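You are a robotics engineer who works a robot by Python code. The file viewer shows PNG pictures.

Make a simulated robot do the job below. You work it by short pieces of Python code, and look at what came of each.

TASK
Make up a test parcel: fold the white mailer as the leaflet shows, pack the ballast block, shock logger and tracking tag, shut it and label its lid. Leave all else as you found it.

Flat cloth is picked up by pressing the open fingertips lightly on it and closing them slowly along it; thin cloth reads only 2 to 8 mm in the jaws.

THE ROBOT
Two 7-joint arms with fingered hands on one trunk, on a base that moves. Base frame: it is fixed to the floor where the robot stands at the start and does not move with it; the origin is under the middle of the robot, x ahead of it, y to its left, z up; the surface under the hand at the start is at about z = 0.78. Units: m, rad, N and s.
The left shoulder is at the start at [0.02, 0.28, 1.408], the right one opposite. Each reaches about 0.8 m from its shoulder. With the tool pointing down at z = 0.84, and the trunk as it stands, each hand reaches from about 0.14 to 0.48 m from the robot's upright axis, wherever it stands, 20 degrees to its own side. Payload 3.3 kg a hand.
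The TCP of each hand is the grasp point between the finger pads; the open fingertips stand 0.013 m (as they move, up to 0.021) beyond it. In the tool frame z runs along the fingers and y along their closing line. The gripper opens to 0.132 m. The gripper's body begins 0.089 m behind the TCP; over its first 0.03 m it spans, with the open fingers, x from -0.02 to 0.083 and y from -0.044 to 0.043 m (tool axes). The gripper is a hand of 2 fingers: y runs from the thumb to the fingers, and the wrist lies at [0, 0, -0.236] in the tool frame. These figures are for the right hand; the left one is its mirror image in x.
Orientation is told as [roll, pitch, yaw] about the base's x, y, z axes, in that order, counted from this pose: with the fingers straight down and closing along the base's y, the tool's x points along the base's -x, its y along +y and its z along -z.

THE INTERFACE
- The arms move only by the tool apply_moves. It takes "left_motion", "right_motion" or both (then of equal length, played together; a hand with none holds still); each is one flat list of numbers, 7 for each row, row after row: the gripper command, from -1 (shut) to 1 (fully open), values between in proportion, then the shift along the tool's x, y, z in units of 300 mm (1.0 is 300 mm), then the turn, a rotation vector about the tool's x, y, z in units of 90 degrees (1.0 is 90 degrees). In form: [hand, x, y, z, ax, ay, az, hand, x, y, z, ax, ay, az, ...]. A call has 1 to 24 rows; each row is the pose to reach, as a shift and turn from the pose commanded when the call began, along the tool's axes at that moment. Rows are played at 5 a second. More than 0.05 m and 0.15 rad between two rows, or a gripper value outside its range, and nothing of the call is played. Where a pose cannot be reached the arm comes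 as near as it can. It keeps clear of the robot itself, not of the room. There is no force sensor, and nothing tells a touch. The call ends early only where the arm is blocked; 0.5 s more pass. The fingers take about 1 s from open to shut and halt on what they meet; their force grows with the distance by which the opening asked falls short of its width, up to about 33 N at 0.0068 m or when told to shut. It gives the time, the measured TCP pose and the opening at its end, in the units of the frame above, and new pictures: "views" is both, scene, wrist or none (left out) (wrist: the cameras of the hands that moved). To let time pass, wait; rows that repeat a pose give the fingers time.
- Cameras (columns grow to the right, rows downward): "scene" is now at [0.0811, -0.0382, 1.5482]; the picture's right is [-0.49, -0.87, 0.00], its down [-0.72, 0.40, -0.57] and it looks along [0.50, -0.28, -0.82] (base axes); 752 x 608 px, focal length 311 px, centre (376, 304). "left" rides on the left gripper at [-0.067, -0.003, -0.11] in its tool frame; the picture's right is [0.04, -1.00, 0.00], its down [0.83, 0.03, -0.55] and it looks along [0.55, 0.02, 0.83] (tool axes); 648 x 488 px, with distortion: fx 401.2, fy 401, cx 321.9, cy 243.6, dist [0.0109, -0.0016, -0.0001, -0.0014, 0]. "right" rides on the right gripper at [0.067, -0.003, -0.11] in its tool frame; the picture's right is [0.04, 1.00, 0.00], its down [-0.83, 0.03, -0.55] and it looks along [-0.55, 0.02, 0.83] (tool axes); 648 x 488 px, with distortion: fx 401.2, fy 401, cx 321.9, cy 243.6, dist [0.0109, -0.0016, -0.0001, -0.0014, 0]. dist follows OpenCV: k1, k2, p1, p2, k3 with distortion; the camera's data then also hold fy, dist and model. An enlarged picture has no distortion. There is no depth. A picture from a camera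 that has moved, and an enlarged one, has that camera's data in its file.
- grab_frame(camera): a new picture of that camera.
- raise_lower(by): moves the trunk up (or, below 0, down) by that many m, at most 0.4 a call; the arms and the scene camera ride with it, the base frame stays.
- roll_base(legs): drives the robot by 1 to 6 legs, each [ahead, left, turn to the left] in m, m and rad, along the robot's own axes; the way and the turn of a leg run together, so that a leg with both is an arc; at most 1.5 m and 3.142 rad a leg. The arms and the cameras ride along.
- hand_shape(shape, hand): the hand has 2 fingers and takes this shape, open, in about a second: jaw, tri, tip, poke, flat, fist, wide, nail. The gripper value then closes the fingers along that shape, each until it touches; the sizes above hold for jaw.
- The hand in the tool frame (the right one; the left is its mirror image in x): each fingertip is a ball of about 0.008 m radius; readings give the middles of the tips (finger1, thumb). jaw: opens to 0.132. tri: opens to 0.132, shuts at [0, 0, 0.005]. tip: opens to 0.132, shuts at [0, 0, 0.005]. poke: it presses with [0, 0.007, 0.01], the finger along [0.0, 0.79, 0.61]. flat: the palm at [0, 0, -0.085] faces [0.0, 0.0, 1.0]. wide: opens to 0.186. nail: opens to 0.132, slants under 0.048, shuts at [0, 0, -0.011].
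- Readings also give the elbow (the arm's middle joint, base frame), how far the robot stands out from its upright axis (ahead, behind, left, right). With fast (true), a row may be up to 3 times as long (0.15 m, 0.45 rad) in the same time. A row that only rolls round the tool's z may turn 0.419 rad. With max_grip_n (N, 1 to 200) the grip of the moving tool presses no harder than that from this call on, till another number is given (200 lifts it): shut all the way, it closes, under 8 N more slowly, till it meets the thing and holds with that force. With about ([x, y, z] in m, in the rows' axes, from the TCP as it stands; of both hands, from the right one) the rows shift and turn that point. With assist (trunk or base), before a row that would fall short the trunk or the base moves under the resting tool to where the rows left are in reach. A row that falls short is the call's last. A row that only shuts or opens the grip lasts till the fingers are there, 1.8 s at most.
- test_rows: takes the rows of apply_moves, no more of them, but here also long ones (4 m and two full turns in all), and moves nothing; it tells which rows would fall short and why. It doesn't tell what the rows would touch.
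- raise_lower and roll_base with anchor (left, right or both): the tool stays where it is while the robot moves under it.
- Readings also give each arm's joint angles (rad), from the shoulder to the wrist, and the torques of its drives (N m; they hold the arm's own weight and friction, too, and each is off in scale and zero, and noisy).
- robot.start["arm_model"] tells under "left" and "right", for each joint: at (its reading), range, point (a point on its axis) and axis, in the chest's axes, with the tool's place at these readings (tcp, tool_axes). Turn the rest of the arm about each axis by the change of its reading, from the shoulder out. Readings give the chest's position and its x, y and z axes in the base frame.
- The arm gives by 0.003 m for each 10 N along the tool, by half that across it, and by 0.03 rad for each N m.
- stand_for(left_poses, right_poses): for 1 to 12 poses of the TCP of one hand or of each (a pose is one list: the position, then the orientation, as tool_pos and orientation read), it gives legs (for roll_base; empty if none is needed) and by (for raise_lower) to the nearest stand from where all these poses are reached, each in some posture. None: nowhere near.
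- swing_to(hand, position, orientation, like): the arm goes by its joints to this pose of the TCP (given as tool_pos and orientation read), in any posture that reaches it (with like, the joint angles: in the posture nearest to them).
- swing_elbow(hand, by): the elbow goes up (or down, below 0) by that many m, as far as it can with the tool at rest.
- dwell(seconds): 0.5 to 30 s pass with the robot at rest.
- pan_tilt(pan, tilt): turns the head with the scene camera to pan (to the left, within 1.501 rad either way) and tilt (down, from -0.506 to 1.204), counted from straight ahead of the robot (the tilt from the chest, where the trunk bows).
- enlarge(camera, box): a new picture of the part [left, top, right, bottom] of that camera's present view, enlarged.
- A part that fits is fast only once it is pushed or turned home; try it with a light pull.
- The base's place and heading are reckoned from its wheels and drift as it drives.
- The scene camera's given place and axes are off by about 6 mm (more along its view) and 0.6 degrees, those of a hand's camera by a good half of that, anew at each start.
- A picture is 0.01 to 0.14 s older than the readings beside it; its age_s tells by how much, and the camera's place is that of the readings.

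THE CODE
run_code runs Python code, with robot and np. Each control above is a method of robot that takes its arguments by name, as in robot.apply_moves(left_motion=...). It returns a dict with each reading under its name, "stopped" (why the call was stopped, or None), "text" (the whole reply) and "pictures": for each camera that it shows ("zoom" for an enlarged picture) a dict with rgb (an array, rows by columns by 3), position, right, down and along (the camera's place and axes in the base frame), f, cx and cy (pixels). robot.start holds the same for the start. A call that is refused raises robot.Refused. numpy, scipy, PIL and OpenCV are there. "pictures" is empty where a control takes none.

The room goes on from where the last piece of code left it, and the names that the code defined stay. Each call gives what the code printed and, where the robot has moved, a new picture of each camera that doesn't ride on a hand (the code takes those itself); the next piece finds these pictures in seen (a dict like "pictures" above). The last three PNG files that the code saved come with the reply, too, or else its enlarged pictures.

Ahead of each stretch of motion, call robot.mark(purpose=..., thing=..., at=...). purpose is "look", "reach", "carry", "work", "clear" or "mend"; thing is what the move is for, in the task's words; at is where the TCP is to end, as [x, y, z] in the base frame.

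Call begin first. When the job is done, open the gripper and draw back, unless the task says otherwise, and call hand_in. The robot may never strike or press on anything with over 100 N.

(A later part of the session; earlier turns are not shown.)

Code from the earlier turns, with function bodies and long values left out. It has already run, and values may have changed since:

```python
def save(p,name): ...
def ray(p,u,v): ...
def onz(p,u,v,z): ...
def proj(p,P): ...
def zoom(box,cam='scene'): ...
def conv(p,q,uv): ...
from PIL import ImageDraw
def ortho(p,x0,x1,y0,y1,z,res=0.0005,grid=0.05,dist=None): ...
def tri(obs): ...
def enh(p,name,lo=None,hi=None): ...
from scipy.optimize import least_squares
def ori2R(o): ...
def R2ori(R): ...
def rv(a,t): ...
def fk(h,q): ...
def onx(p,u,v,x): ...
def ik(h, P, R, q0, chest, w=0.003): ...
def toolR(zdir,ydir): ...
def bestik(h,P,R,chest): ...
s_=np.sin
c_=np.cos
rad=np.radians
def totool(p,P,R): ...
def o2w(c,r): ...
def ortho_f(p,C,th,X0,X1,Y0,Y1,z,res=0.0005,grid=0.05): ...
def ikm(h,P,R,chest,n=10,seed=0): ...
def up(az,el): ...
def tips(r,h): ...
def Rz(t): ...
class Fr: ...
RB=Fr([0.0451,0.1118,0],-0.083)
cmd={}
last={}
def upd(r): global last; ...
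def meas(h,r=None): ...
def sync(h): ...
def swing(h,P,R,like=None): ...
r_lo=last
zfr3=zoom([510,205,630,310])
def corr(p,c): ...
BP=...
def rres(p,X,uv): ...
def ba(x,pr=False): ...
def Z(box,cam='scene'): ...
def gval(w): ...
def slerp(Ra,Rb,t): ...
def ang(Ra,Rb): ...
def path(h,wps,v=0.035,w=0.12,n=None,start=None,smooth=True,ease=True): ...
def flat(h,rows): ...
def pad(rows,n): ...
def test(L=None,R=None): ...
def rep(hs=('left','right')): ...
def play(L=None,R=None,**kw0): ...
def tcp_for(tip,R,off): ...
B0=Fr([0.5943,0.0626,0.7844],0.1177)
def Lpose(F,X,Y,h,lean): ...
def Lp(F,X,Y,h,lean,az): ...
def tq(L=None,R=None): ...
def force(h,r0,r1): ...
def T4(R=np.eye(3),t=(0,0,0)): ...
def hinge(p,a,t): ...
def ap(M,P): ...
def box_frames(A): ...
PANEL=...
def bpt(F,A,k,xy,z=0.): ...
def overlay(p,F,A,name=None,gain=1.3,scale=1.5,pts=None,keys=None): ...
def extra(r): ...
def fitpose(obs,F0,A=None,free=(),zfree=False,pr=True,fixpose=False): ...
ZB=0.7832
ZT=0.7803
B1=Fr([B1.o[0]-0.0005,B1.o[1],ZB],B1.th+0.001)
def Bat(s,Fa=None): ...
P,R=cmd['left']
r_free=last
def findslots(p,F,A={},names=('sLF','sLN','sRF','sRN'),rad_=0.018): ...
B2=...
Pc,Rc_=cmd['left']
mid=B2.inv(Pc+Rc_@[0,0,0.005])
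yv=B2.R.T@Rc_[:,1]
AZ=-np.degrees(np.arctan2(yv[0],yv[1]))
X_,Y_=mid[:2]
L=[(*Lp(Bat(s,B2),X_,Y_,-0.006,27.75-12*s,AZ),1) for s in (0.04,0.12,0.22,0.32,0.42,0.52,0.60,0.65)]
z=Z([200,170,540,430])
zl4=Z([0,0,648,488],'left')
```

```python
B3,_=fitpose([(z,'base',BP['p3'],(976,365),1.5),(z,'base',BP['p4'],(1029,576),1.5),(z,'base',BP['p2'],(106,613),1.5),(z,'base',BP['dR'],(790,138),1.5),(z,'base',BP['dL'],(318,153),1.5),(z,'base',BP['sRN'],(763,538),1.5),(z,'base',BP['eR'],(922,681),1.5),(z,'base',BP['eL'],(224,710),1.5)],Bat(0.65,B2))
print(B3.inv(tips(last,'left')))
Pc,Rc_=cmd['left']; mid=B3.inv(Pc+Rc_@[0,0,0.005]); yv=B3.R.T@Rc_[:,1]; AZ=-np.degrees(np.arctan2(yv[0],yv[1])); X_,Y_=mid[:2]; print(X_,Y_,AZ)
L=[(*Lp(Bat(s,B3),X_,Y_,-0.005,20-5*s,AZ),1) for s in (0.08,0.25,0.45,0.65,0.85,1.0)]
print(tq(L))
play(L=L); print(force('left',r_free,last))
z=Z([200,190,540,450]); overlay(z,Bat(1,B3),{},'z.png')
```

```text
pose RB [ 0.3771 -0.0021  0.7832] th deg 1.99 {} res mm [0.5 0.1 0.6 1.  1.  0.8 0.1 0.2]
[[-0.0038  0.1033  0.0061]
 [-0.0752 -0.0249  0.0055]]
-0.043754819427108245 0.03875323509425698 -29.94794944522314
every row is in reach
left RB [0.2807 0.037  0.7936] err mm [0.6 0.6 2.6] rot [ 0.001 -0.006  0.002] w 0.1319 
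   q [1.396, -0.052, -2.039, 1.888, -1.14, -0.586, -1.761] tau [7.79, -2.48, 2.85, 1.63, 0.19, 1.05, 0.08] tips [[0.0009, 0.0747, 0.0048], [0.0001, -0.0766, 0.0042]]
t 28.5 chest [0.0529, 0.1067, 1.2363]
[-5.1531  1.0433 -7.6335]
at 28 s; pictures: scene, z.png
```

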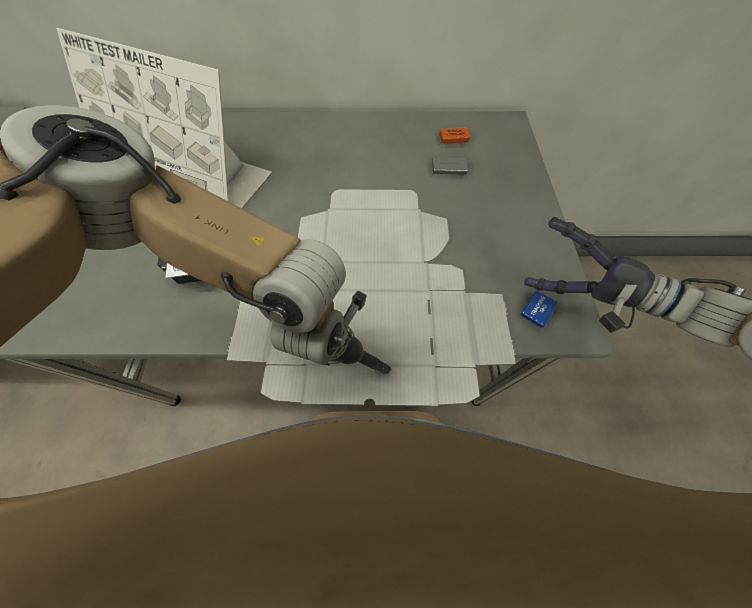

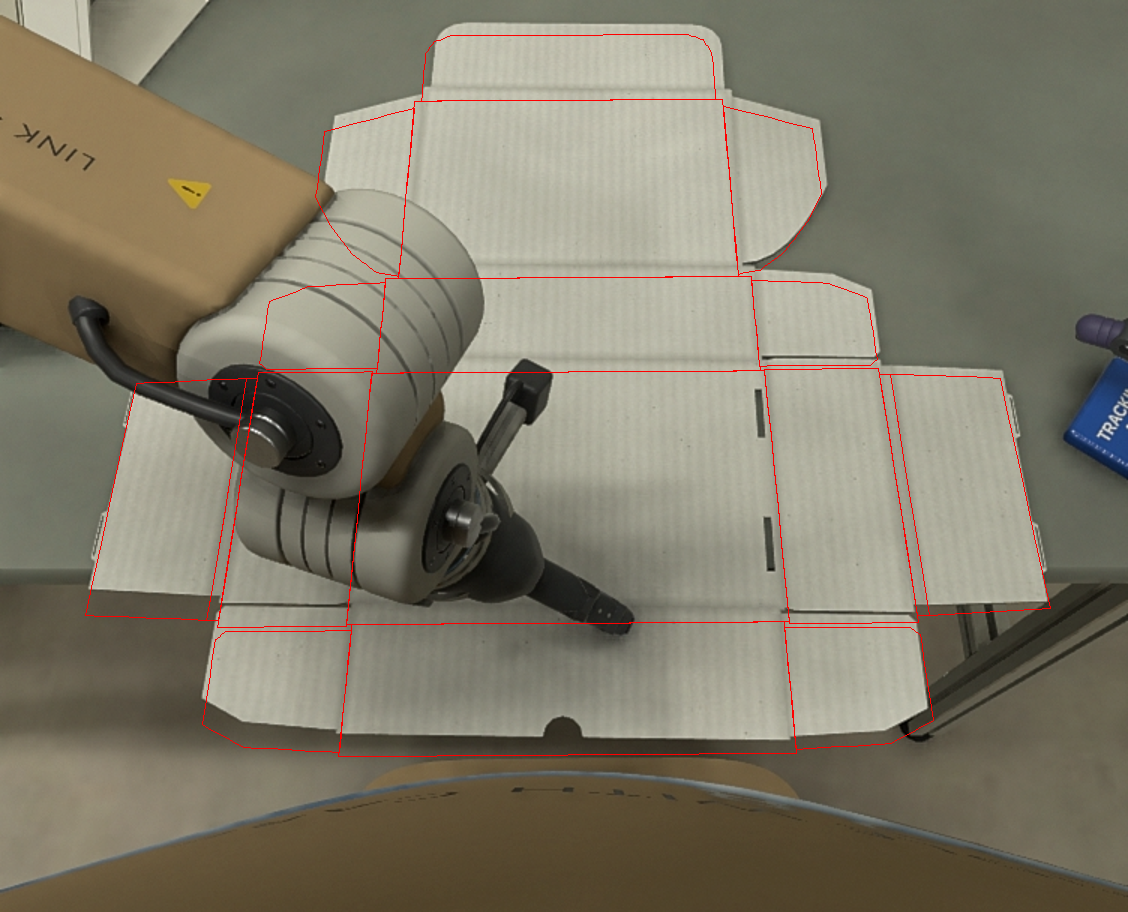

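```python
B4,_=fitpose([(z,'base',BP['p3'],(1002,370),1.5),(z,'base',BP['p4'],(1047,601),1.5),(z,'base',BP['p2'],(89,588),1.5),(z,'base',BP['dR'],(820,120),1.5),(z,'base',BP['dL'],(334,116),1.5),(z,'base',BP['sRN'],(769,544),1.5),(z,'base',BP['eR'],(927,707),1.5),(z,'base',BP['eL'],(202,697),1.5)],Bat(1,B3))
print(B4.inv(tips(last,'left')))
for uv in[(40,570),(1090,571)]: print('edge',RB.inv(onz(z,uv[0]/1.5,uv[1]/1.5,ZT)))
zl4=Z([0,0,648,488],'left'); overlay(zl4,B4,{},'l.png')
zr4=Z([0,0,648,488],'right'); overlay(zr4,B4,{},'r.png')
```

```text
pose RB [ 0.3358 -0.0033  0.7832] th deg -1.13 {} res mm [0.6 0.8 0.4 0.8 1.  0.6 0.2 0.2]
[[-0.0197  0.1045  0.0058]
 [-0.0918 -0.0285  0.006 ]]
edge [0.2775 0.308  0.7803]
edge [ 0.2727 -0.3095  0.7803]
at 28 s; pictures: l.png, r.png
```

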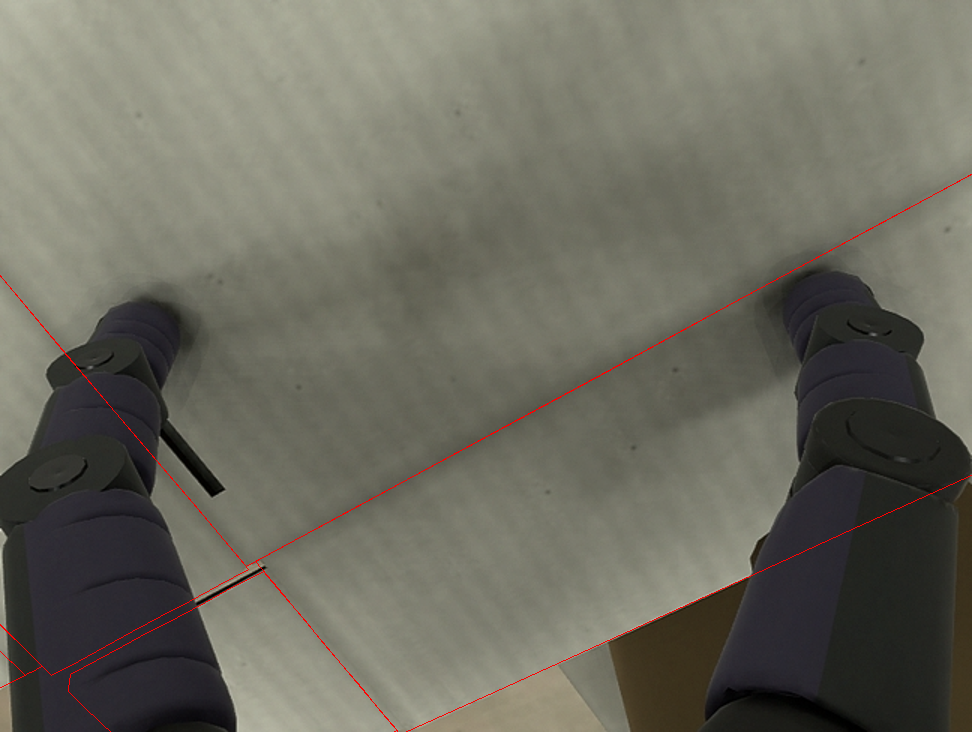

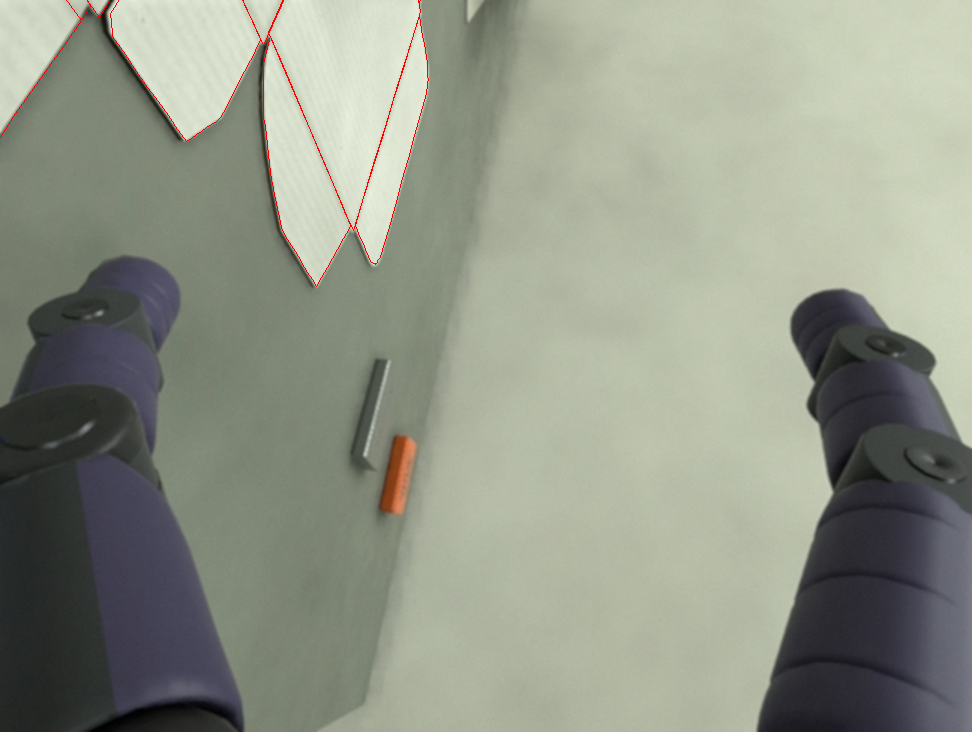

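```python
XE=0.275
def from_tips(f1,th,zhint,w=0.1505):
    y=(f1-th)/np.linalg.norm(f1-th); z=zhint-y*(zhint@y); R=toolR(z,y)
    return th+y*w/2-R@[0,0,0.005],R
T0=RB.inv(tips(last,'left')); zh=cmd['left'][1][:,2].copy(); print(T0)
def rock(t,extra_f=0.0,dz=0.0):
    M=hinge([XE,0,ZT],[0,-1,0],t); f1=ap(M,T0[0])+[0,0,extra_f]; th=ap(M,T0[1])+[0,0,dz]
    return (*from_tips(RB.p(f1),RB.p(th),zh),1)
L=[rock(1,0.001,-0.002),rock(4,0.002,-0.002),rock(8,0.003,-0.002),rock(12,0.004,-0.002),rock(14,0.004,-0.002)]
def Rthumb(tip,az,el,roll=0,w=0.074):
    z=up(az,el); R=toolR(z,[0,0,1]); R=R@rv([0,0,1],rad(roll))
    R=RB.r(R); return RB.p(tip)-R@[0,-w,0.005],R
Rr_=path('right',[(*Rthumb([0.47,-0.245,0.815],55,10),1)],n=5)
print(tq(L,Rr_))
robot.mark(purpose="work", thing="white mailer", at=list(L[-1][0]))
play(L=L,R=Rr_); print(force('left',r_free,last))
z=Z([200,170,540,430]); overlay(z,B4,{'tilt':14,'px':XE-0.3358},'z.png')
zr4=Z([0,0,648,488],'right'); overlay(zr4,B4,{'tilt':14,'px':XE-0.3358},'r.png')
```

```text
[[ 0.3182  0.1016  0.789 ]
 [ 0.2435 -0.0299  0.7892]]
every row is in reach
left RB [0.2757 0.0347 0.7981] err mm [-1.  -0.4  2.2] rot [-0.012  0.007 -0.001] w 0.1316 
   q [1.408, -0.248, -2.077, 1.817, -1.312, -0.546, -1.553] tau [9.01, -2.24, 2.98, 0.92, -0.38, 0.22, -0.06] tips [[0.0004, 0.075, 0.0056], [0.0005, -0.0744, 0.0052]]
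right RB [ 0.4739 -0.2383  0.888 ] err mm [-0.7  0.2 -0.7] rot [ 0.001 -0.001 -0.004] w 0.1321 
   q [0.337, 0.88, -0.735, 1.417, -0.298, 0.56, 0.677] tau [6.54, 5.36, 3.19, 4.8, 0.67, 0.35, -0.02] tips [[-0.0001, 0.0737, 0.0048], [0.0002, -0.074, 0.0059]]
t 30.1 chest [0.0535, 0.1073, 1.2373]
[-2.6202  2.8085 -4.8576]
at 30 s; pictures: scene, z.png, r.png
```

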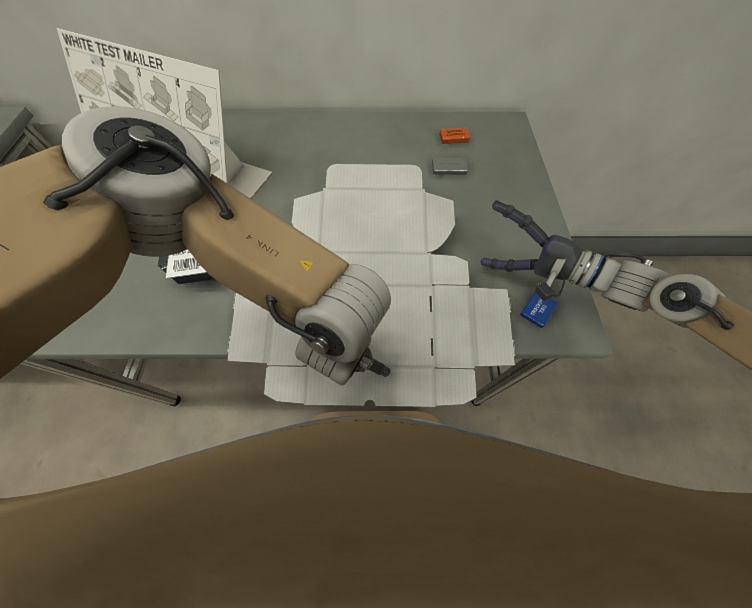

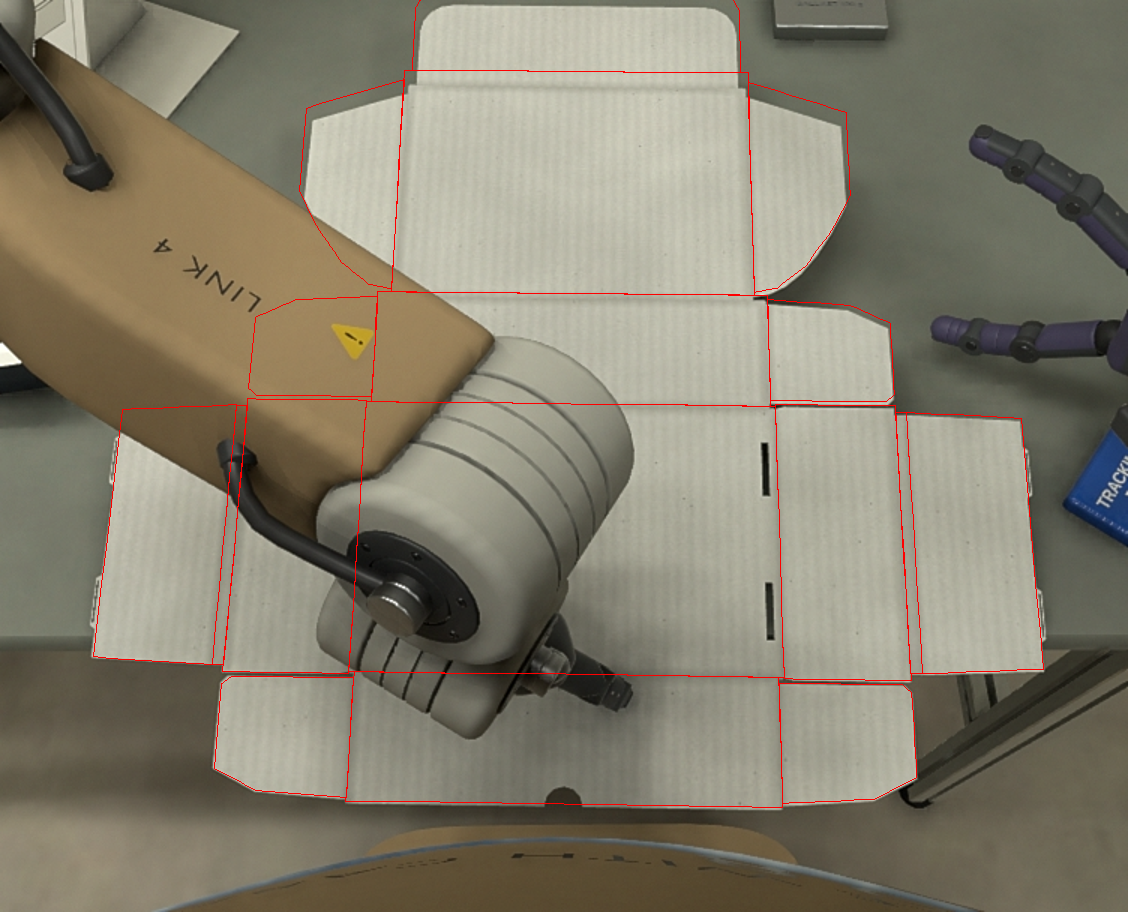

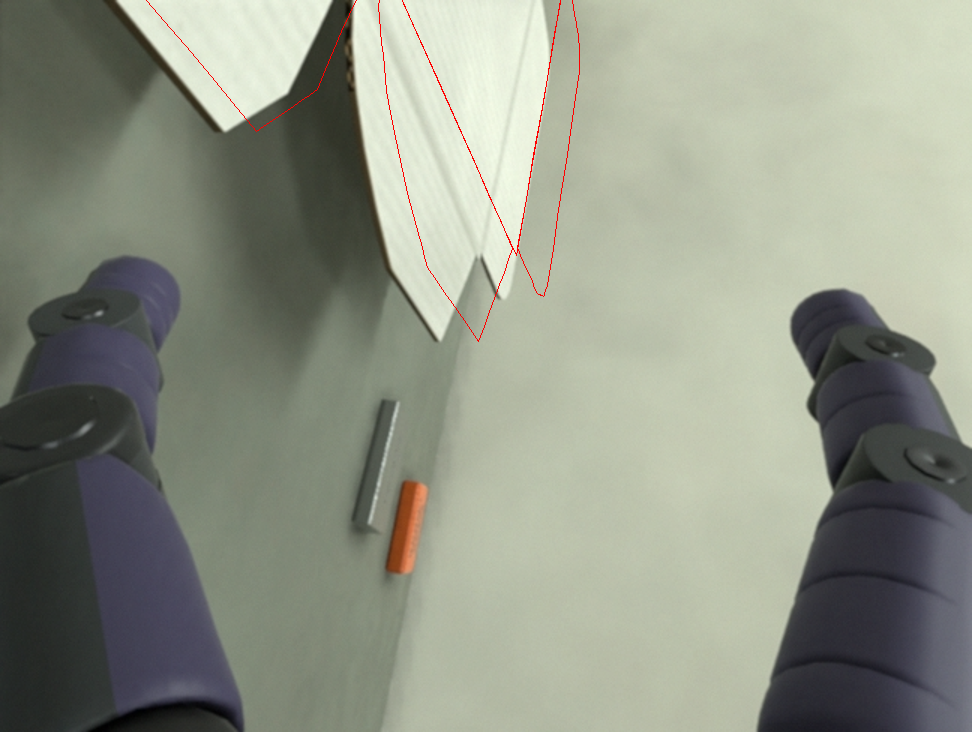

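```python
A={'tilt':12,'px':XE-0.3358}
obs=[(z,'base',BP['p3'],(1021,420),1.5),(z,'base',BP['p4'],(1044,668),1.5),(z,'base',BP['p2'],(92,657),1.5),(z,'dustR',BP['dR'],(841,126),1.5),(z,'dustL',BP['dL'],(312,121),1.5),(z,'base',BP['sRN'],(769,611),1.5),(z,'base',BP['sRF'],(765,469),1.5),(z,'feR',BP['eR'],(917,777),1.5),(z,'feL',BP['eL'],(214,768),1.5),(z,'beR',(0.137,-0.2),(889,327),1.5),
(zr4,'beR',(0.137,-0.2),(224,131),1.5),(zr4,'beR',(0.149,-0.175),(288,94),1.5),(zr4,'dustR',BP['dR'],(440,341),1.5),(zr4,'dustR',(0.225,-0.179),(391,268),1.5)]
B5,A5=fitpose(obs,B4,A,free=('tilt','back','lid','front'))
for k,xy in [('back',(0.15,-0.12)),('beR',(0.137,-0.2)),('dustR',(0.19,-0.16)),('dustR',(0.285,-0.179))]: print(k,RB.inv(bpt(B5,A5,k,xy))-[0,0,ZT])
zrt=totool(zr4,*meas('right'))
for uv in[(905,346),(935,461),(84,310),(45,425)]: print(uv,onx(zrt,uv[0]/1.5,uv[1]/1.5,0.012))
zf=corr(zfr3,'scene'); zft=totool(zf,*meas('right',r_lo))
for n,uv,xx in[('f hub2',(357,165),0.012),('f hub1',(473,238),0.013),('f base',(605,345),0),('t hub2',(198,481),0.012),('t hub1',(313,497),0.013),('t base',(507,478),0),('cam arm',(655,580),0.045)]: print(n,onx(zft,*uv,xx))
```

```text
pose RB [ 0.3359 -0.0033  0.7832] th deg -1.18 {'tilt': np.float64(13.0), 'back': np.float64(-4.5), 'lid': np.float64(2.2), 'front': np.float64(-1.2)} res mm [0.5 0.8 0.6 1.  1.4 1.  0.7 0.5 0.2 1.4 1.1 0.3 1.3 0.8]
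back [ 0.4784 -0.1263  0.0449]
beR [ 0.4639 -0.206   0.043 ]
dustR [ 0.5169 -0.1671  0.0522]
dustR [ 0.6098 -0.188   0.0698]
(905, 346) [ 0.012   0.0665 -0.0248]
(935, 461) [ 0.012   0.0538 -0.0526]
(84, 310) [ 0.012  -0.0666 -0.0234]
(45, 425) [ 0.012  -0.0559 -0.0517]
f hub2 [ 0.012   0.0743 -0.0168]
f hub1 [ 0.013   0.0637 -0.0485]
f base [ 0.      0.0304 -0.0895]
t hub2 [ 0.012  -0.0659 -0.0167]
t hub1 [ 0.013  -0.0522 -0.0477]
t base [ 0.     -0.0297 -0.0897]
cam arm [ 0.045   0.0033 -0.1239]
at 30 s; pictures: none, as the robot has not moved
```

```python
from matplotlib.path import Path as MPath
```

```text
Traceback (most recent call last):
  File "code33", line 2, in <module>
    from matplotlib.path import Path as MPath
ModuleNotFoundError: No module named 'matplotlib'
at 30 s; pictures: none, as the robot has not moved
```

```python
def gw(g): return (g+1)/2*0.132
def finger2d(w):
    yb=w/2+0.0085; a3=rad(11)*np.clip((w-0.09)/0.042,0,1)
    ball=np.array([yb,0.005]); h2=ball-0.022*np.array([s_(a3),c_(a3)]); b=np.array([0.03,-0.0895])
    dv=h2-b; D=min(np.linalg.norm(dv),0.0829); a=np.arctan2(dv[0],dv[1])+np.arccos((0.05**2+D*D-0.033**2)/(2*0.05*D))
    return b,b+0.05*np.array([s_(a),c_(a)]),h2,ball
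def hand_spheres(h,w):
    S=[]; b,h1,h2,ball=finger2d(w); m=1 if h=='right' else -1
    for sg,nm in((1,'f'),(-1,'t')):
        S.append((0,sg*ball[0],ball[1],0.008,nm+'tip'))
        q=(ball+h2)/2; S.append((0,sg*q[0],q[1],0.0085,nm+'dist'))
        S.append((0,sg*h2[0],h2[1],0.0105,nm+'hub2'))
        for t in(0.35,0.65): q=h2+(h1-h2)*t; S.append((0,sg*q[0],q[1],0.0098,nm+'mid'))
        S.append((0,sg*h1[0],h1[1],0.0125,nm+'hub1'))
        for t in(0.25,0.5,0.75,1): q=h1+(b-h1)*t; S.append((0,sg*q[0],q[1],0.011,nm+'prox'))
    for y in(-0.026,-0.013,0,0.013,0.026): S+= [(0,y,-0.105,0.021,'palm'),(0,y*0.7,-0.125,0.025,'palm')]
    S+=[(0,0,-0.15,0.036,'flange'),(0,0,-0.18,0.04,'flange'),(0,0,-0.236,0.06,'wrist'),(m*0.069,-0.003,-0.113,0.019,'cam'),(m*0.048,0,-0.128,0.011,'cam'),(-m*0.028,0,-0.125,0.014,'box')]
    return np.array([a[:3] for a in S]),np.array([a[3] for a in S]),[a[4] for a in S]
def poly_dist(Q,poly):
    poly=np.array(poly); a=poly; b=np.roll(poly,-1,0); ab=b-a
    q=Q[:,None,:2]-a; t=np.clip((q*ab).sum(-1)/(ab*ab).sum(-1),0,1); d=np.linalg.norm(q-t[...,None]*ab,axis=-1).min(1)
    cr=ab[:,0]*q[...,1]-ab[:,1]*q[...,0]; ins=(cr>=0).all(1)|(cr<=0).all(1); d[ins]=0
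    return np.hypot(d,Q[:,2]+0.0015)-0.0015
def clear(h,row,F,A,skip=(),top=3,other=None):
    P,R,g=row; C,r,nm=hand_spheres(h,gw(g)); W=P+C@R.T; Q=F.inv(W); M=box_frames(A); out=[]
    for k,poly in PANEL.items():
        d=poly_dist(ap(np.linalg.inv(M[k]),Q),poly)-r
        out+=[(d[i],nm[i],k) for i in range(len(nm)) if nm[i] not in skip]
    Wr=RB.inv(W); dt=np.where(Wr[:,0]>XE,Wr[:,2]-ZT,np.where(Wr[:,2]>ZT,np.hypot(XE-Wr[:,0],Wr[:,2]-ZT),XE-Wr[:,0]))-r
    out+=[(dt[i],nm[i],'table') for i in range(len(nm)) if nm[i] not in skip]
    if other:
        C2,r2,n2=hand_spheres('left' if h=='right' else 'right',gw(other[2])); W2=other[0]+C2@other[1].T
        D=np.linalg.norm(W[:,None]-W2,axis=-1)-r[:,None]-r2; i,j=np.unravel_index(D.argmin(),D.shape); out.append((D[i,j],nm[i],'other '+n2[j]))
    out.sort(key=lambda a:a[0]); res=[];seen_=set()
    for d,n,k in out:
        if (n,k) not in seen_: seen_.add((n,k)); res.append('%s-%s %.0f'%(n,k,d*1000))
        if len(res)>=top: break
    return ', '.join(res)
def tipoff(w,which): return np.array([0,(1 if which=='f' else -1)*(w/2+0.0085),0.005])
def back_row(F,phi,w=0.06,Xc=0.18,Yc=-0.127,gap=0.0):
    M=box_frames({'back':phi})['back']; tip=F.p(ap(M,[Xc,Yc,-0.003-0.008-gap]))
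    psi=rad(np.interp(phi,[15,45,75,110],[20,8,-12,-25])); eps=rad(np.interp(phi,[15,45],[10,4]))
    z=np.array([s_(psi),c_(psi),0])*c_(eps)+np.array([0,0,-s_(eps)])
    lag=np.interp(phi,[15,70,120],[5,5,20])
    R=F.r(M[:3,:3]@toolR(z,[s_(rad(lag)),0,c_(rad(lag))]))
    return (tip-R@tipoff(w,'t'),R,gval(w))
def hold_row(F,X,Y,az,el,roll=0,dz=-0.004,h='left'):
    # jaw shut, the lower ball on the board at (X,Y)
    R=F.r(toolR(up(az,el),[-s_(rad(az)),c_(rad(az)),0])@rv([0,0,1],rad(roll)))
    low=min((R@tipoff(0,'f'))[2],(R@tipoff(0,'t'))[2])-(R@[0,0,0.005])[2]
    return (F.p([X,Y,0.007+dz-low])-R@[0,0,0.005],R,-1)
Bf=Fr(B5.o,B5.th)
H1=hold_row(Bf,-0.005,0.035,-50,45)
for phi in(15,30,45,60,75,90,105,115,125):
    row=back_row(Bf,phi); A={'back':phi,'lid':8 if phi>90 else 0}
    print(phi,RB.inv(row[0]),clear('right',row,Bf,A,skip=('ttip',),other=H1),'| L',clear('left',H1,Bf,A,skip=('ttip','ftip','tdist','fdist','thub2','fhub2'),top=2))
row=back_row(Bf,17); print('entry',clear('right',row,B5,A5,top=6))
Rr_=path('right',[row],v=0.03)
for r_ in Rr_: print(clear('right',r_,B5,A5))
print(tq(R=Rr_+[back_row(Bf,p) for p in range(24,121,8)]))
```

```text
15 [ 0.5058 -0.1333  0.8362] thub1-table -6, thub2-dustR -6, tdist-dustR -2 | L fmid-base 14, tmid-base 14
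30 [ 0.4882 -0.1345  0.8575] thub2-dustR -5, tdist-dustR -2, tmid-dustR 4 | L fmid-base 14, tmid-base 14
45 [ 0.466  -0.1358  0.8737] thub2-dustR -4, tdist-dustR -1, tmid-dustR 4 | L fmid-base 14, tmid-base 14
60 [ 0.4407 -0.1347  0.8841] thub2-dustR -4, tdist-dustR -1, tmid-dustR 3 | L fmid-base 14, tmid-base 14
75 [ 0.4138 -0.1333  0.8884] thub2-dustR -4, tdist-dustR -1, tmid-dustR 2 | L fmid-base 14, tmid-base 14
90 [ 0.3866 -0.1315  0.8872] thub2-dustR -4, tdist-dustR -1, tmid-dustR 1 | L fmid-base 14, tmid-base 14
105 [ 0.3603 -0.1293  0.8786] thub2-dustR 1, tdist-dustR 3, tmid-dustR 6 | L fmid-base 14, tmid-base 14
115 [ 0.3442 -0.1279  0.8691] thub2-dustR 1, tdist-dustR 3, tmid-dustR 6 | L cam-lid 9, fmid-base 14
125 [ 0.3298 -0.1273  0.8563] thub2-dustR 1, tdist-dustR 3, tmid-dustR 6 | L cam-lid -19, wrist-dustL 1
entry thub1-table -4, cam-inR -2, cam-spR -2, cam-sideR -0, tmid-table 4, tprox-table 4
ttip-beR 19, tdist-beR 24, ttip-table 24
thub2-beR 10, tdist-beR 12, ttip-beR 15
thub2-beR 11, thub1-table 11, tmid-beR 12
thub1-table 0, tmid-table 7, cam-inR 7
thub1-table -4, cam-inR -2, cam-spR -2
every row is in reach
at 30 s; pictures: scene
```

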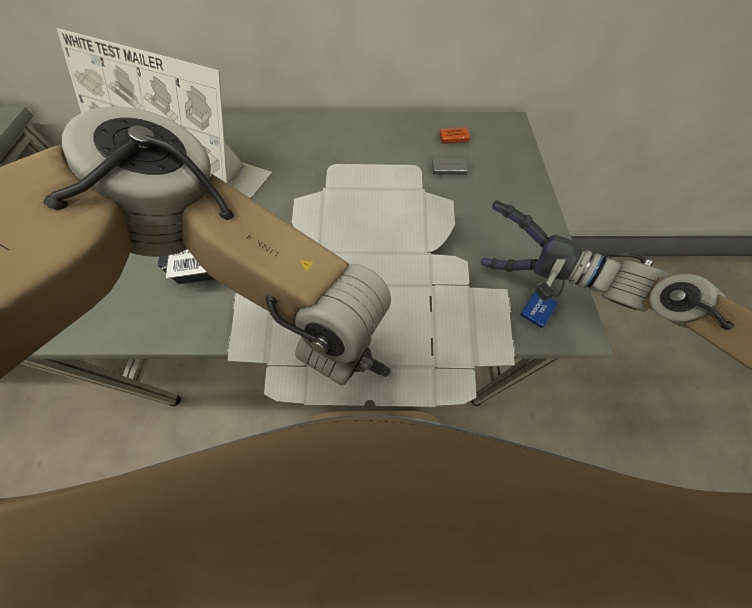

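```python
def back_row(F,phi,w=0.075,Xc=0.178,Yc=-0.115,gap=0.0):
    M=box_frames({'back':phi})['back']; tip=F.p(ap(M,[Xc,Yc,-0.003-0.0085-gap]))
    psi=rad(np.interp(phi,[20,45,75,110],[12,4,-12,-25])); eps=rad(np.interp(phi,[20,45,80],[10,3,0]))
    z=np.array([s_(psi),c_(psi),0])*c_(eps)+np.array([0,0,-s_(eps)])
    lag=np.interp(phi,[20,45,80,120],[20,12,8,20])
    R=F.r(M[:3,:3]@toolR(z,[s_(rad(lag)),0,c_(rad(lag))]))
    return (tip-R@tipoff(w,'t'),R,gval(w))
for phi in(23,30,45,60,75,90,105,115):
    row=back_row(Bf,phi); A={'back':phi,'lid':8 if phi>90 else 0}
    print(phi,RB.inv(row[0]),clear('right',row,Bf,A,skip=('ttip',),other=H1,top=6))
E=back_row(Bf,23); print('entry',RB.inv(E[0]+E[1]@tipoff(0.075,'t')),clear('right',E,B5,A5,top=6))
E0=(E[0]-E[1][:,2]*0.09-[0,0,0.014]+RB.R@[0.012,0,0],E[1],E[2])
Rr_=path('right',[E0,E],v=0.025)
for r_ in Rr_: print(clear('right',r_,B5,A5,top=4))
print(tq(R=Rr_+[back_row(Bf,p) for p in range(24,121,8)]))
```

```text
23 [ 0.5043 -0.1227  0.8562] thub2-dustR -6, tmid-dustR -2, tdist-dustR -2, tdist-lid 3, tprox-beR 4, thub1-beR 5
30 [ 0.4928 -0.123   0.866 ] thub2-dustR -5, tdist-dustR -1, tmid-dustR -1, tdist-lid 4, tprox-beR 7, thub1-beR 8
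45 [ 0.465  -0.1243  0.8811] thub2-dustR -3, tdist-dustR -1, tmid-dustR 1, tdist-lid 4, thub2-lid 12, thub1-dustR 12
60 [ 0.437  -0.1235  0.8899] thub2-dustR -3, tdist-dustR -0, tmid-dustR 2, tdist-lid 5, thub1-dustR 10, thub2-lid 12
75 [ 0.4079 -0.123   0.8909] thub2-dustR -2, tdist-dustR -0, tmid-dustR 2, tdist-lid 5, tprox-dustR 8, thub1-dustR 9
90 [ 0.3802 -0.1215  0.8872] thub2-dustR -2, tdist-dustR -0, tmid-dustR 3, tdist-lid 4, tprox-dustR 5, thub1-dustR 8
105 [ 0.354  -0.1189  0.8775] thub2-dustR 2, tdist-dustR 4, tprox-dustR 7, tdist-lid 7, tmid-dustR 7, palm-dustR 13
115 [ 0.3381 -0.1173  0.8672] thub2-dustR 2, tdist-dustR 4, tprox-dustR 5, tdist-lid 7, tmid-dustR 7, palm-dustR 11
entry [ 0.5077 -0.1219  0.81  ] thub2-dustR 4, tprox-beR 5, palm-beR 7, tdist-dustR 7, tmid-dustR 8, ttip-lid 9
ttip-table 24, ttip-beR 27, tdist-table 27, thub2-table 28
ttip-table 20, tdist-table 22, thub2-table 22, ttip-beR 23
thub1-table 11, tmid-table 15, thub2-table 17, ttip-table 17
thub1-table 5, tmid-table 11, tprox-table 14, thub2-table 17
thub1-table 4, tmid-table 10, tprox-table 14, thub2-table 16
thub1-table 7, ttip-dustR 12, tmid-table 12, tdist-dustR 14
thub2-dustR 5, tprox-beR 8, tdist-dustR 8, thub1-table 9
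thub2-dustR 4, tprox-beR 5, palm-beR 7, tdist-dustR 7
right hand would fall short: row 4 (row 4: the arm is stretched; short by 0.003 m and 0.017 rad; another posture of the arm reaches the last pose; with assist the robot looks for a place from which the rows are in reach)
at 30 s; pictures: scene
```

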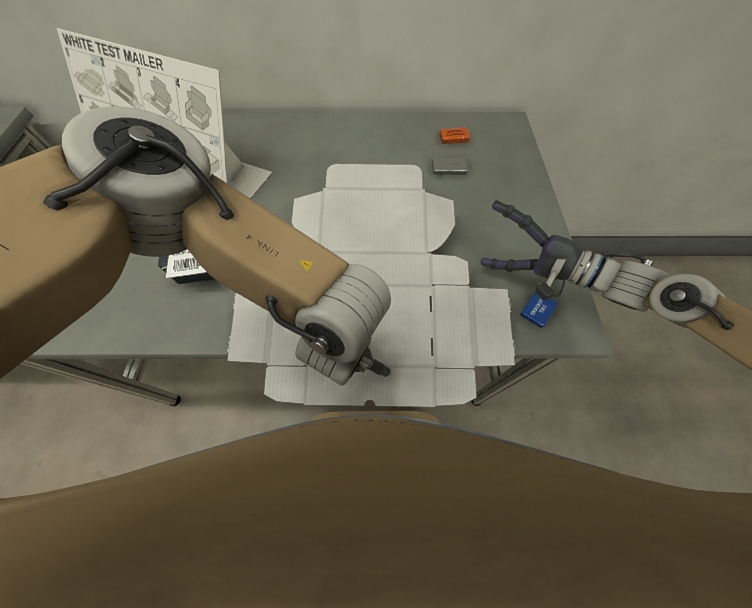

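```python
w=0.075
Em=(*Rthumb([0.502,-0.175,0.812],68,7,w=w/2+0.0085),gval(w))
Rr_=path('right',[Em],v=0.025)
for r_ in Rr_+path('right',[E],start=Em,v=0.02): print(clear('right',r_,B5,A5,top=4))
print(tq(R=Rr_+path('right',[E],start=Em,v=0.02)))
robot.mark(purpose="reach", thing="white mailer's back wall", at=list(E[0]))
play(R=Rr_)
def draw_hand(im,p,h,scale=1.5):
    d=ImageDraw.Draw(im); P,R=meas(h); C,r,nm=hand_spheres(h,last[h+'_width']); W=P+C@R.T
    for X,rr in zip(W,r):
        dep=(X-p['position'])@p['along']
        if dep<0.03: continue
        u=(proj(p,X)+0.5)*scale-0.5; q=rr*p['f']/dep*scale; d.ellipse([u[0]-q,u[1]-q,u[0]+q,u[1]+q],outline=(0,255,0))
    return im
z=Z([400,180,640,340]); draw_hand(overlay(z,B5,A5),z,'right').save('z.png')
zr4=Z([0,0,648,488],'right'); overlay(zr4,B5,A5,'r.png')
```

```text
ttip-beR 23, ttip-table 26, tdist-beR 29, tdist-table 29
ttip-beR 14, tdist-beR 16, thub2-beR 19, ttip-table 25
thub2-beR 10, tdist-beR 13, ttip-beR 14, tmid-beR 16
thub2-beR 11, tmid-beR 13, tdist-beR 13, ttip-beR 15
thub2-beR 11, tmid-beR 14, tdist-beR 14, thub1-table 14
thub2-beR 10, ttip-dustR 10, tmid-beR 12, thub1-table 13
tdist-dustR 7, ttip-dustR 8, tprox-beR 8, thub2-dustR 9
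thub2-dustR 4, tprox-beR 6, tdist-dustR 7, ttip-dustR 9
thub2-dustR 4, tprox-beR 5, palm-beR 7, tdist-dustR 7
every row is in reach
right RB [ 0.5029 -0.1753  0.8591] err mm [ 0.6 -0.9  0.8] rot [ 0.001  0.003 -0.005] w 0.0767 
   q [0.721, 0.581, -1.077, 0.824, -0.461, 0.927, 0.503] tau [8.58, 2.81, 2.45, 3.52, 0.38, 0.44, -0.01] tips [[-0.0001, 0.043, 0.0054], [0.0004, -0.0473, 0.0046]]
t 31.6 chest [0.053, 0.1068, 1.2372]
at 32 s; pictures: scene, z.png, r.png
```

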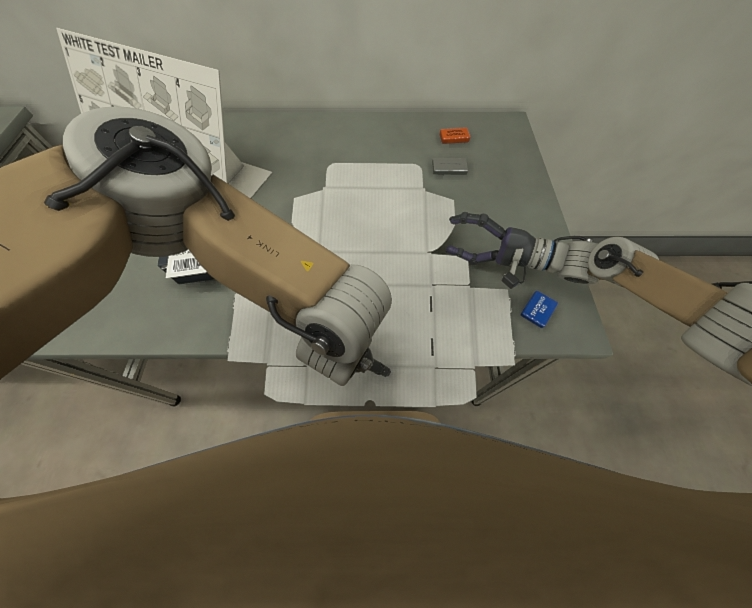

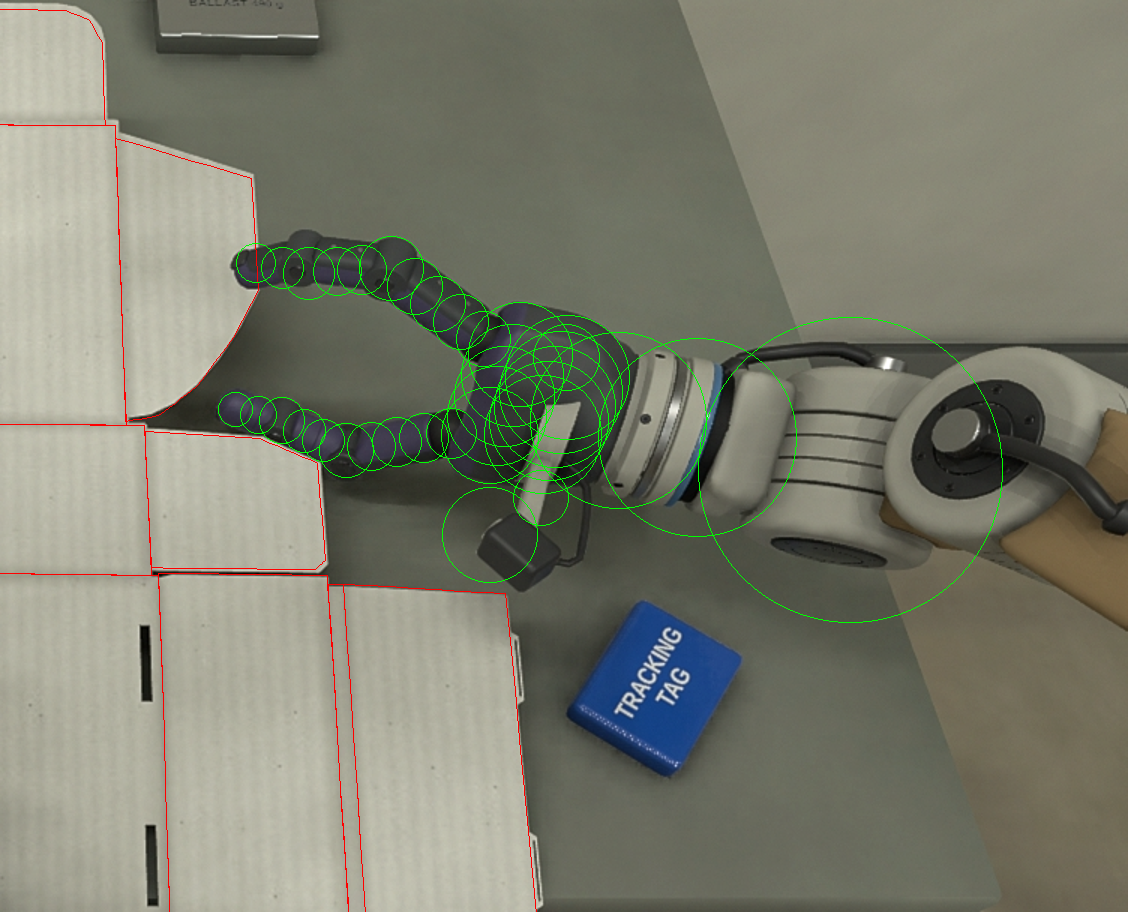

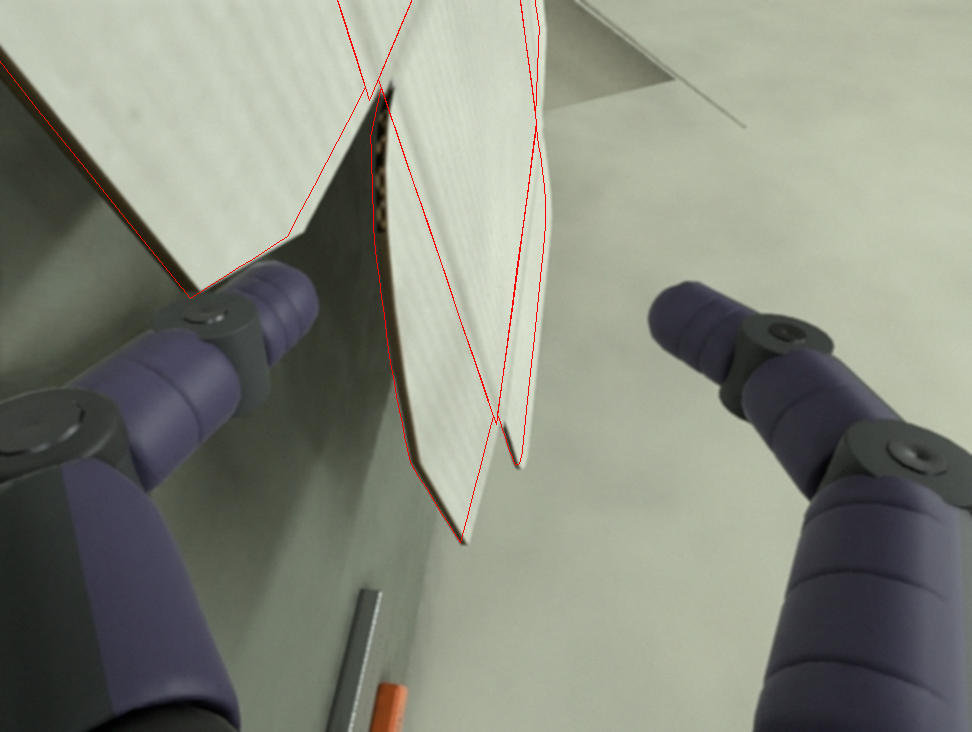

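```python
def finger2d(w):
    yb=w/2+0.0085; a3=rad(np.interp(w,[0,0.075,0.132],[-20,-15,11]))
    ball=np.array([yb,0.005]); h2=ball-0.022*np.array([s_(a3),c_(a3)]); b=np.array([0.03,-0.0895])
    dv=h2-b; D=min(np.linalg.norm(dv),0.0829); a=np.arctan2(dv[0],dv[1])+np.arccos((0.05**2+D*D-0.033**2)/(2*0.05*D))
    return b,b+0.05*np.array([s_(a),c_(a)]),h2,ball
_hs=hand_spheres
def hand_spheres(h,w):
    C,r,nm=_hs(h,w); i=nm.index('cam'); C[i,2]=-0.121; r[i]=0.018; C[i+1,2]=-0.132; r[nm.index('wrist')]=0.052; return C,r,nm
E=back_row(Bf,23); E=(E[0]+[0,0,0.002],E[1],E[2])
Rr_=path('right',[E],v=0.02)
H1=hold_row(Bf,-0.005,0.03,-55,47,dz=-0.0035)
Hup=(H1[0]+[0,0,0.028],H1[1],-1)
P,R=cmd['left']
L=path('left',[(P+[0,0,0.022],slerp(R,H1[1],0.15),0.7),Hup,(H1[0]+[0,0,0.008],H1[1],-1)],v=0.02)+[H1]
print(tq(L,Rr_))
for r_ in L: print(clear('left',r_,B5,dict(A5,tilt=9,back=0)))
```

```text
left hand would fall short: row 8, 9, 10 (row 8: joint 3, 7 at its end (1 is at the shoulder); short by 0.004 m and 0.017 rad; another posture of the arm reaches the last pose; with assist the robot looks for a place from which the rows are in reach)
ttip-front 5, ttip-base 7, ftip-base 14
ttip-front 16, ttip-base 16, ftip-base 19
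ftip-base 19, ttip-base 20, ttip-front 22
ftip-base 16, ttip-base 20, ttip-table 23
ftip-base 14, ttip-base 20, fdist-base 23
ftip-base 14, ttip-base 18, fdist-base 22
ftip-base 10, ttip-base 13, fdist-base 18
ftip-base 2, ttip-base 4, fdist-base 9
ftip-base -6, ttip-base -4, fdist-base 1
fdist-base -7, ttip-base -7, ftip-base -5
at 32 s; pictures: scene
```

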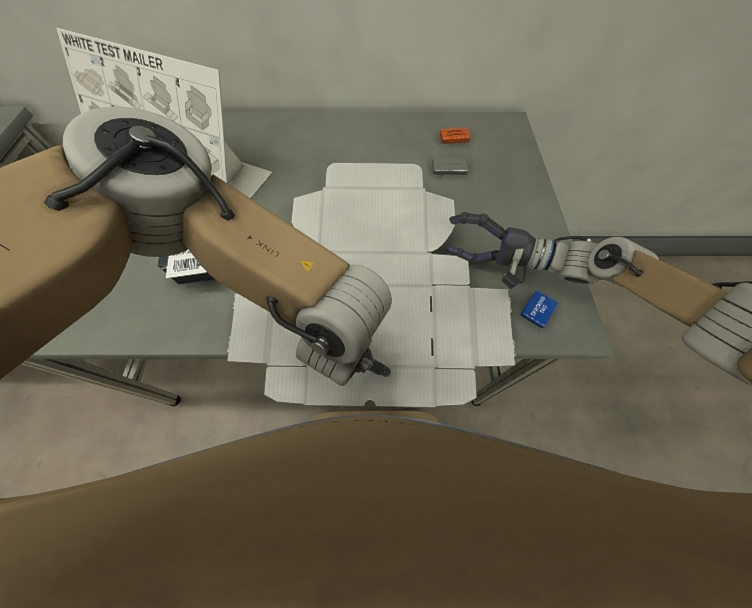

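```python
H1=hold_row(Bf,-0.008,0.025,-50,52,roll=-80,dz=-0.002)
print(clear('left',H1,Bf,{'back':115,'lid':8},skip=('ttip','ftip','tdist','fdist'),top=5))
Hup=(H1[0]+[0,0,0.026],H1[1],-1)
P,R=cmd['left']
L=path('left',[(P+[0,0,0.022],slerp(R,H1[1],0.15),0.7),Hup,(H1[0]+[0,0,0.008],H1[1],-1)],v=0.02,w=0.14)+[H1]
t_=tq(L,Rr_); print(t_)
if t_.startswith('every'):
    play(R=Rr_)
    robot.mark(purpose="work", thing="white mailer's base", at=list(H1[0]))
    play(L=L[:-1]); r_free=last
    play(L=[H1]); print(force('left',r_free,last), Bf.inv(tips(last,'left')))
    z=Z([200,130,560,420]); draw_hand(overlay(z,Bf,{'back':25}),z,'left').save('z.png')
    zr4=Z([0,0,648,488],'right'); overlay(zr4,Bf,{'back':25},'r.png')
```

```text
cam-dustL -7, cam-lid -7, fhub2-base 6, fmid-base 9, fhub2-table 9
every row is in reach
right RB [ 0.5044 -0.1232  0.8573] err mm [ 0.  -0.5 -0.9] rot [ 0.001  0.003 -0.005] w 0.0751 
   q [0.855, 0.36, -1.304, 0.49, -0.374, 1.166, 0.482] tau [9.51, 1.4, 1.73, 2.31, 0.39, 0.45, -0.08] tips [[-0.0001, 0.0451, 0.0044], [-0.0007, -0.0461, 0.005]]
t 33.6 chest [0.0532, 0.1071, 1.2372]
left RB [0.3257 0.026  0.8064] err mm [-0.8  1.8  1.1] rot [-0.006  0.006  0.   ] w 0.0001 
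   q [1.18, 0.417, -2.03, 2.0, -0.298, -0.84, -1.67] tau [9.38, -0.46, 3.86, 2.07, 0.8, -0.1, -0.05] tips [[0.0002, 0.0056, 0.0048], [-0.0002, -0.0085, 0.0051]]
t 36.3 chest [0.0534, 0.1099, 1.2373]
left RB [0.3269 0.0257 0.8005] err mm [0.4 1.5 3.2] rot [-0.005  0.005  0.   ] w 0.0001 
   q [1.169, 0.414, -2.037, 1.981, -0.278, -0.831, -1.691] tau [7.55, -1.2, 1.69, 0.91, -0.26, 0.16, 0.07] tips [[0.0, 0.0024, 0.0034], [-0.0004, -0.0061, 0.0047]]
t 37.0 chest [0.0531, 0.1099, 1.2374]
[ 0.6877 -2.8064 -8.863 ] [[-0.0091  0.0289  0.0131]
 [-0.0051  0.0225  0.0173]]
at 37 s; pictures: scene, z.png, r.png
```

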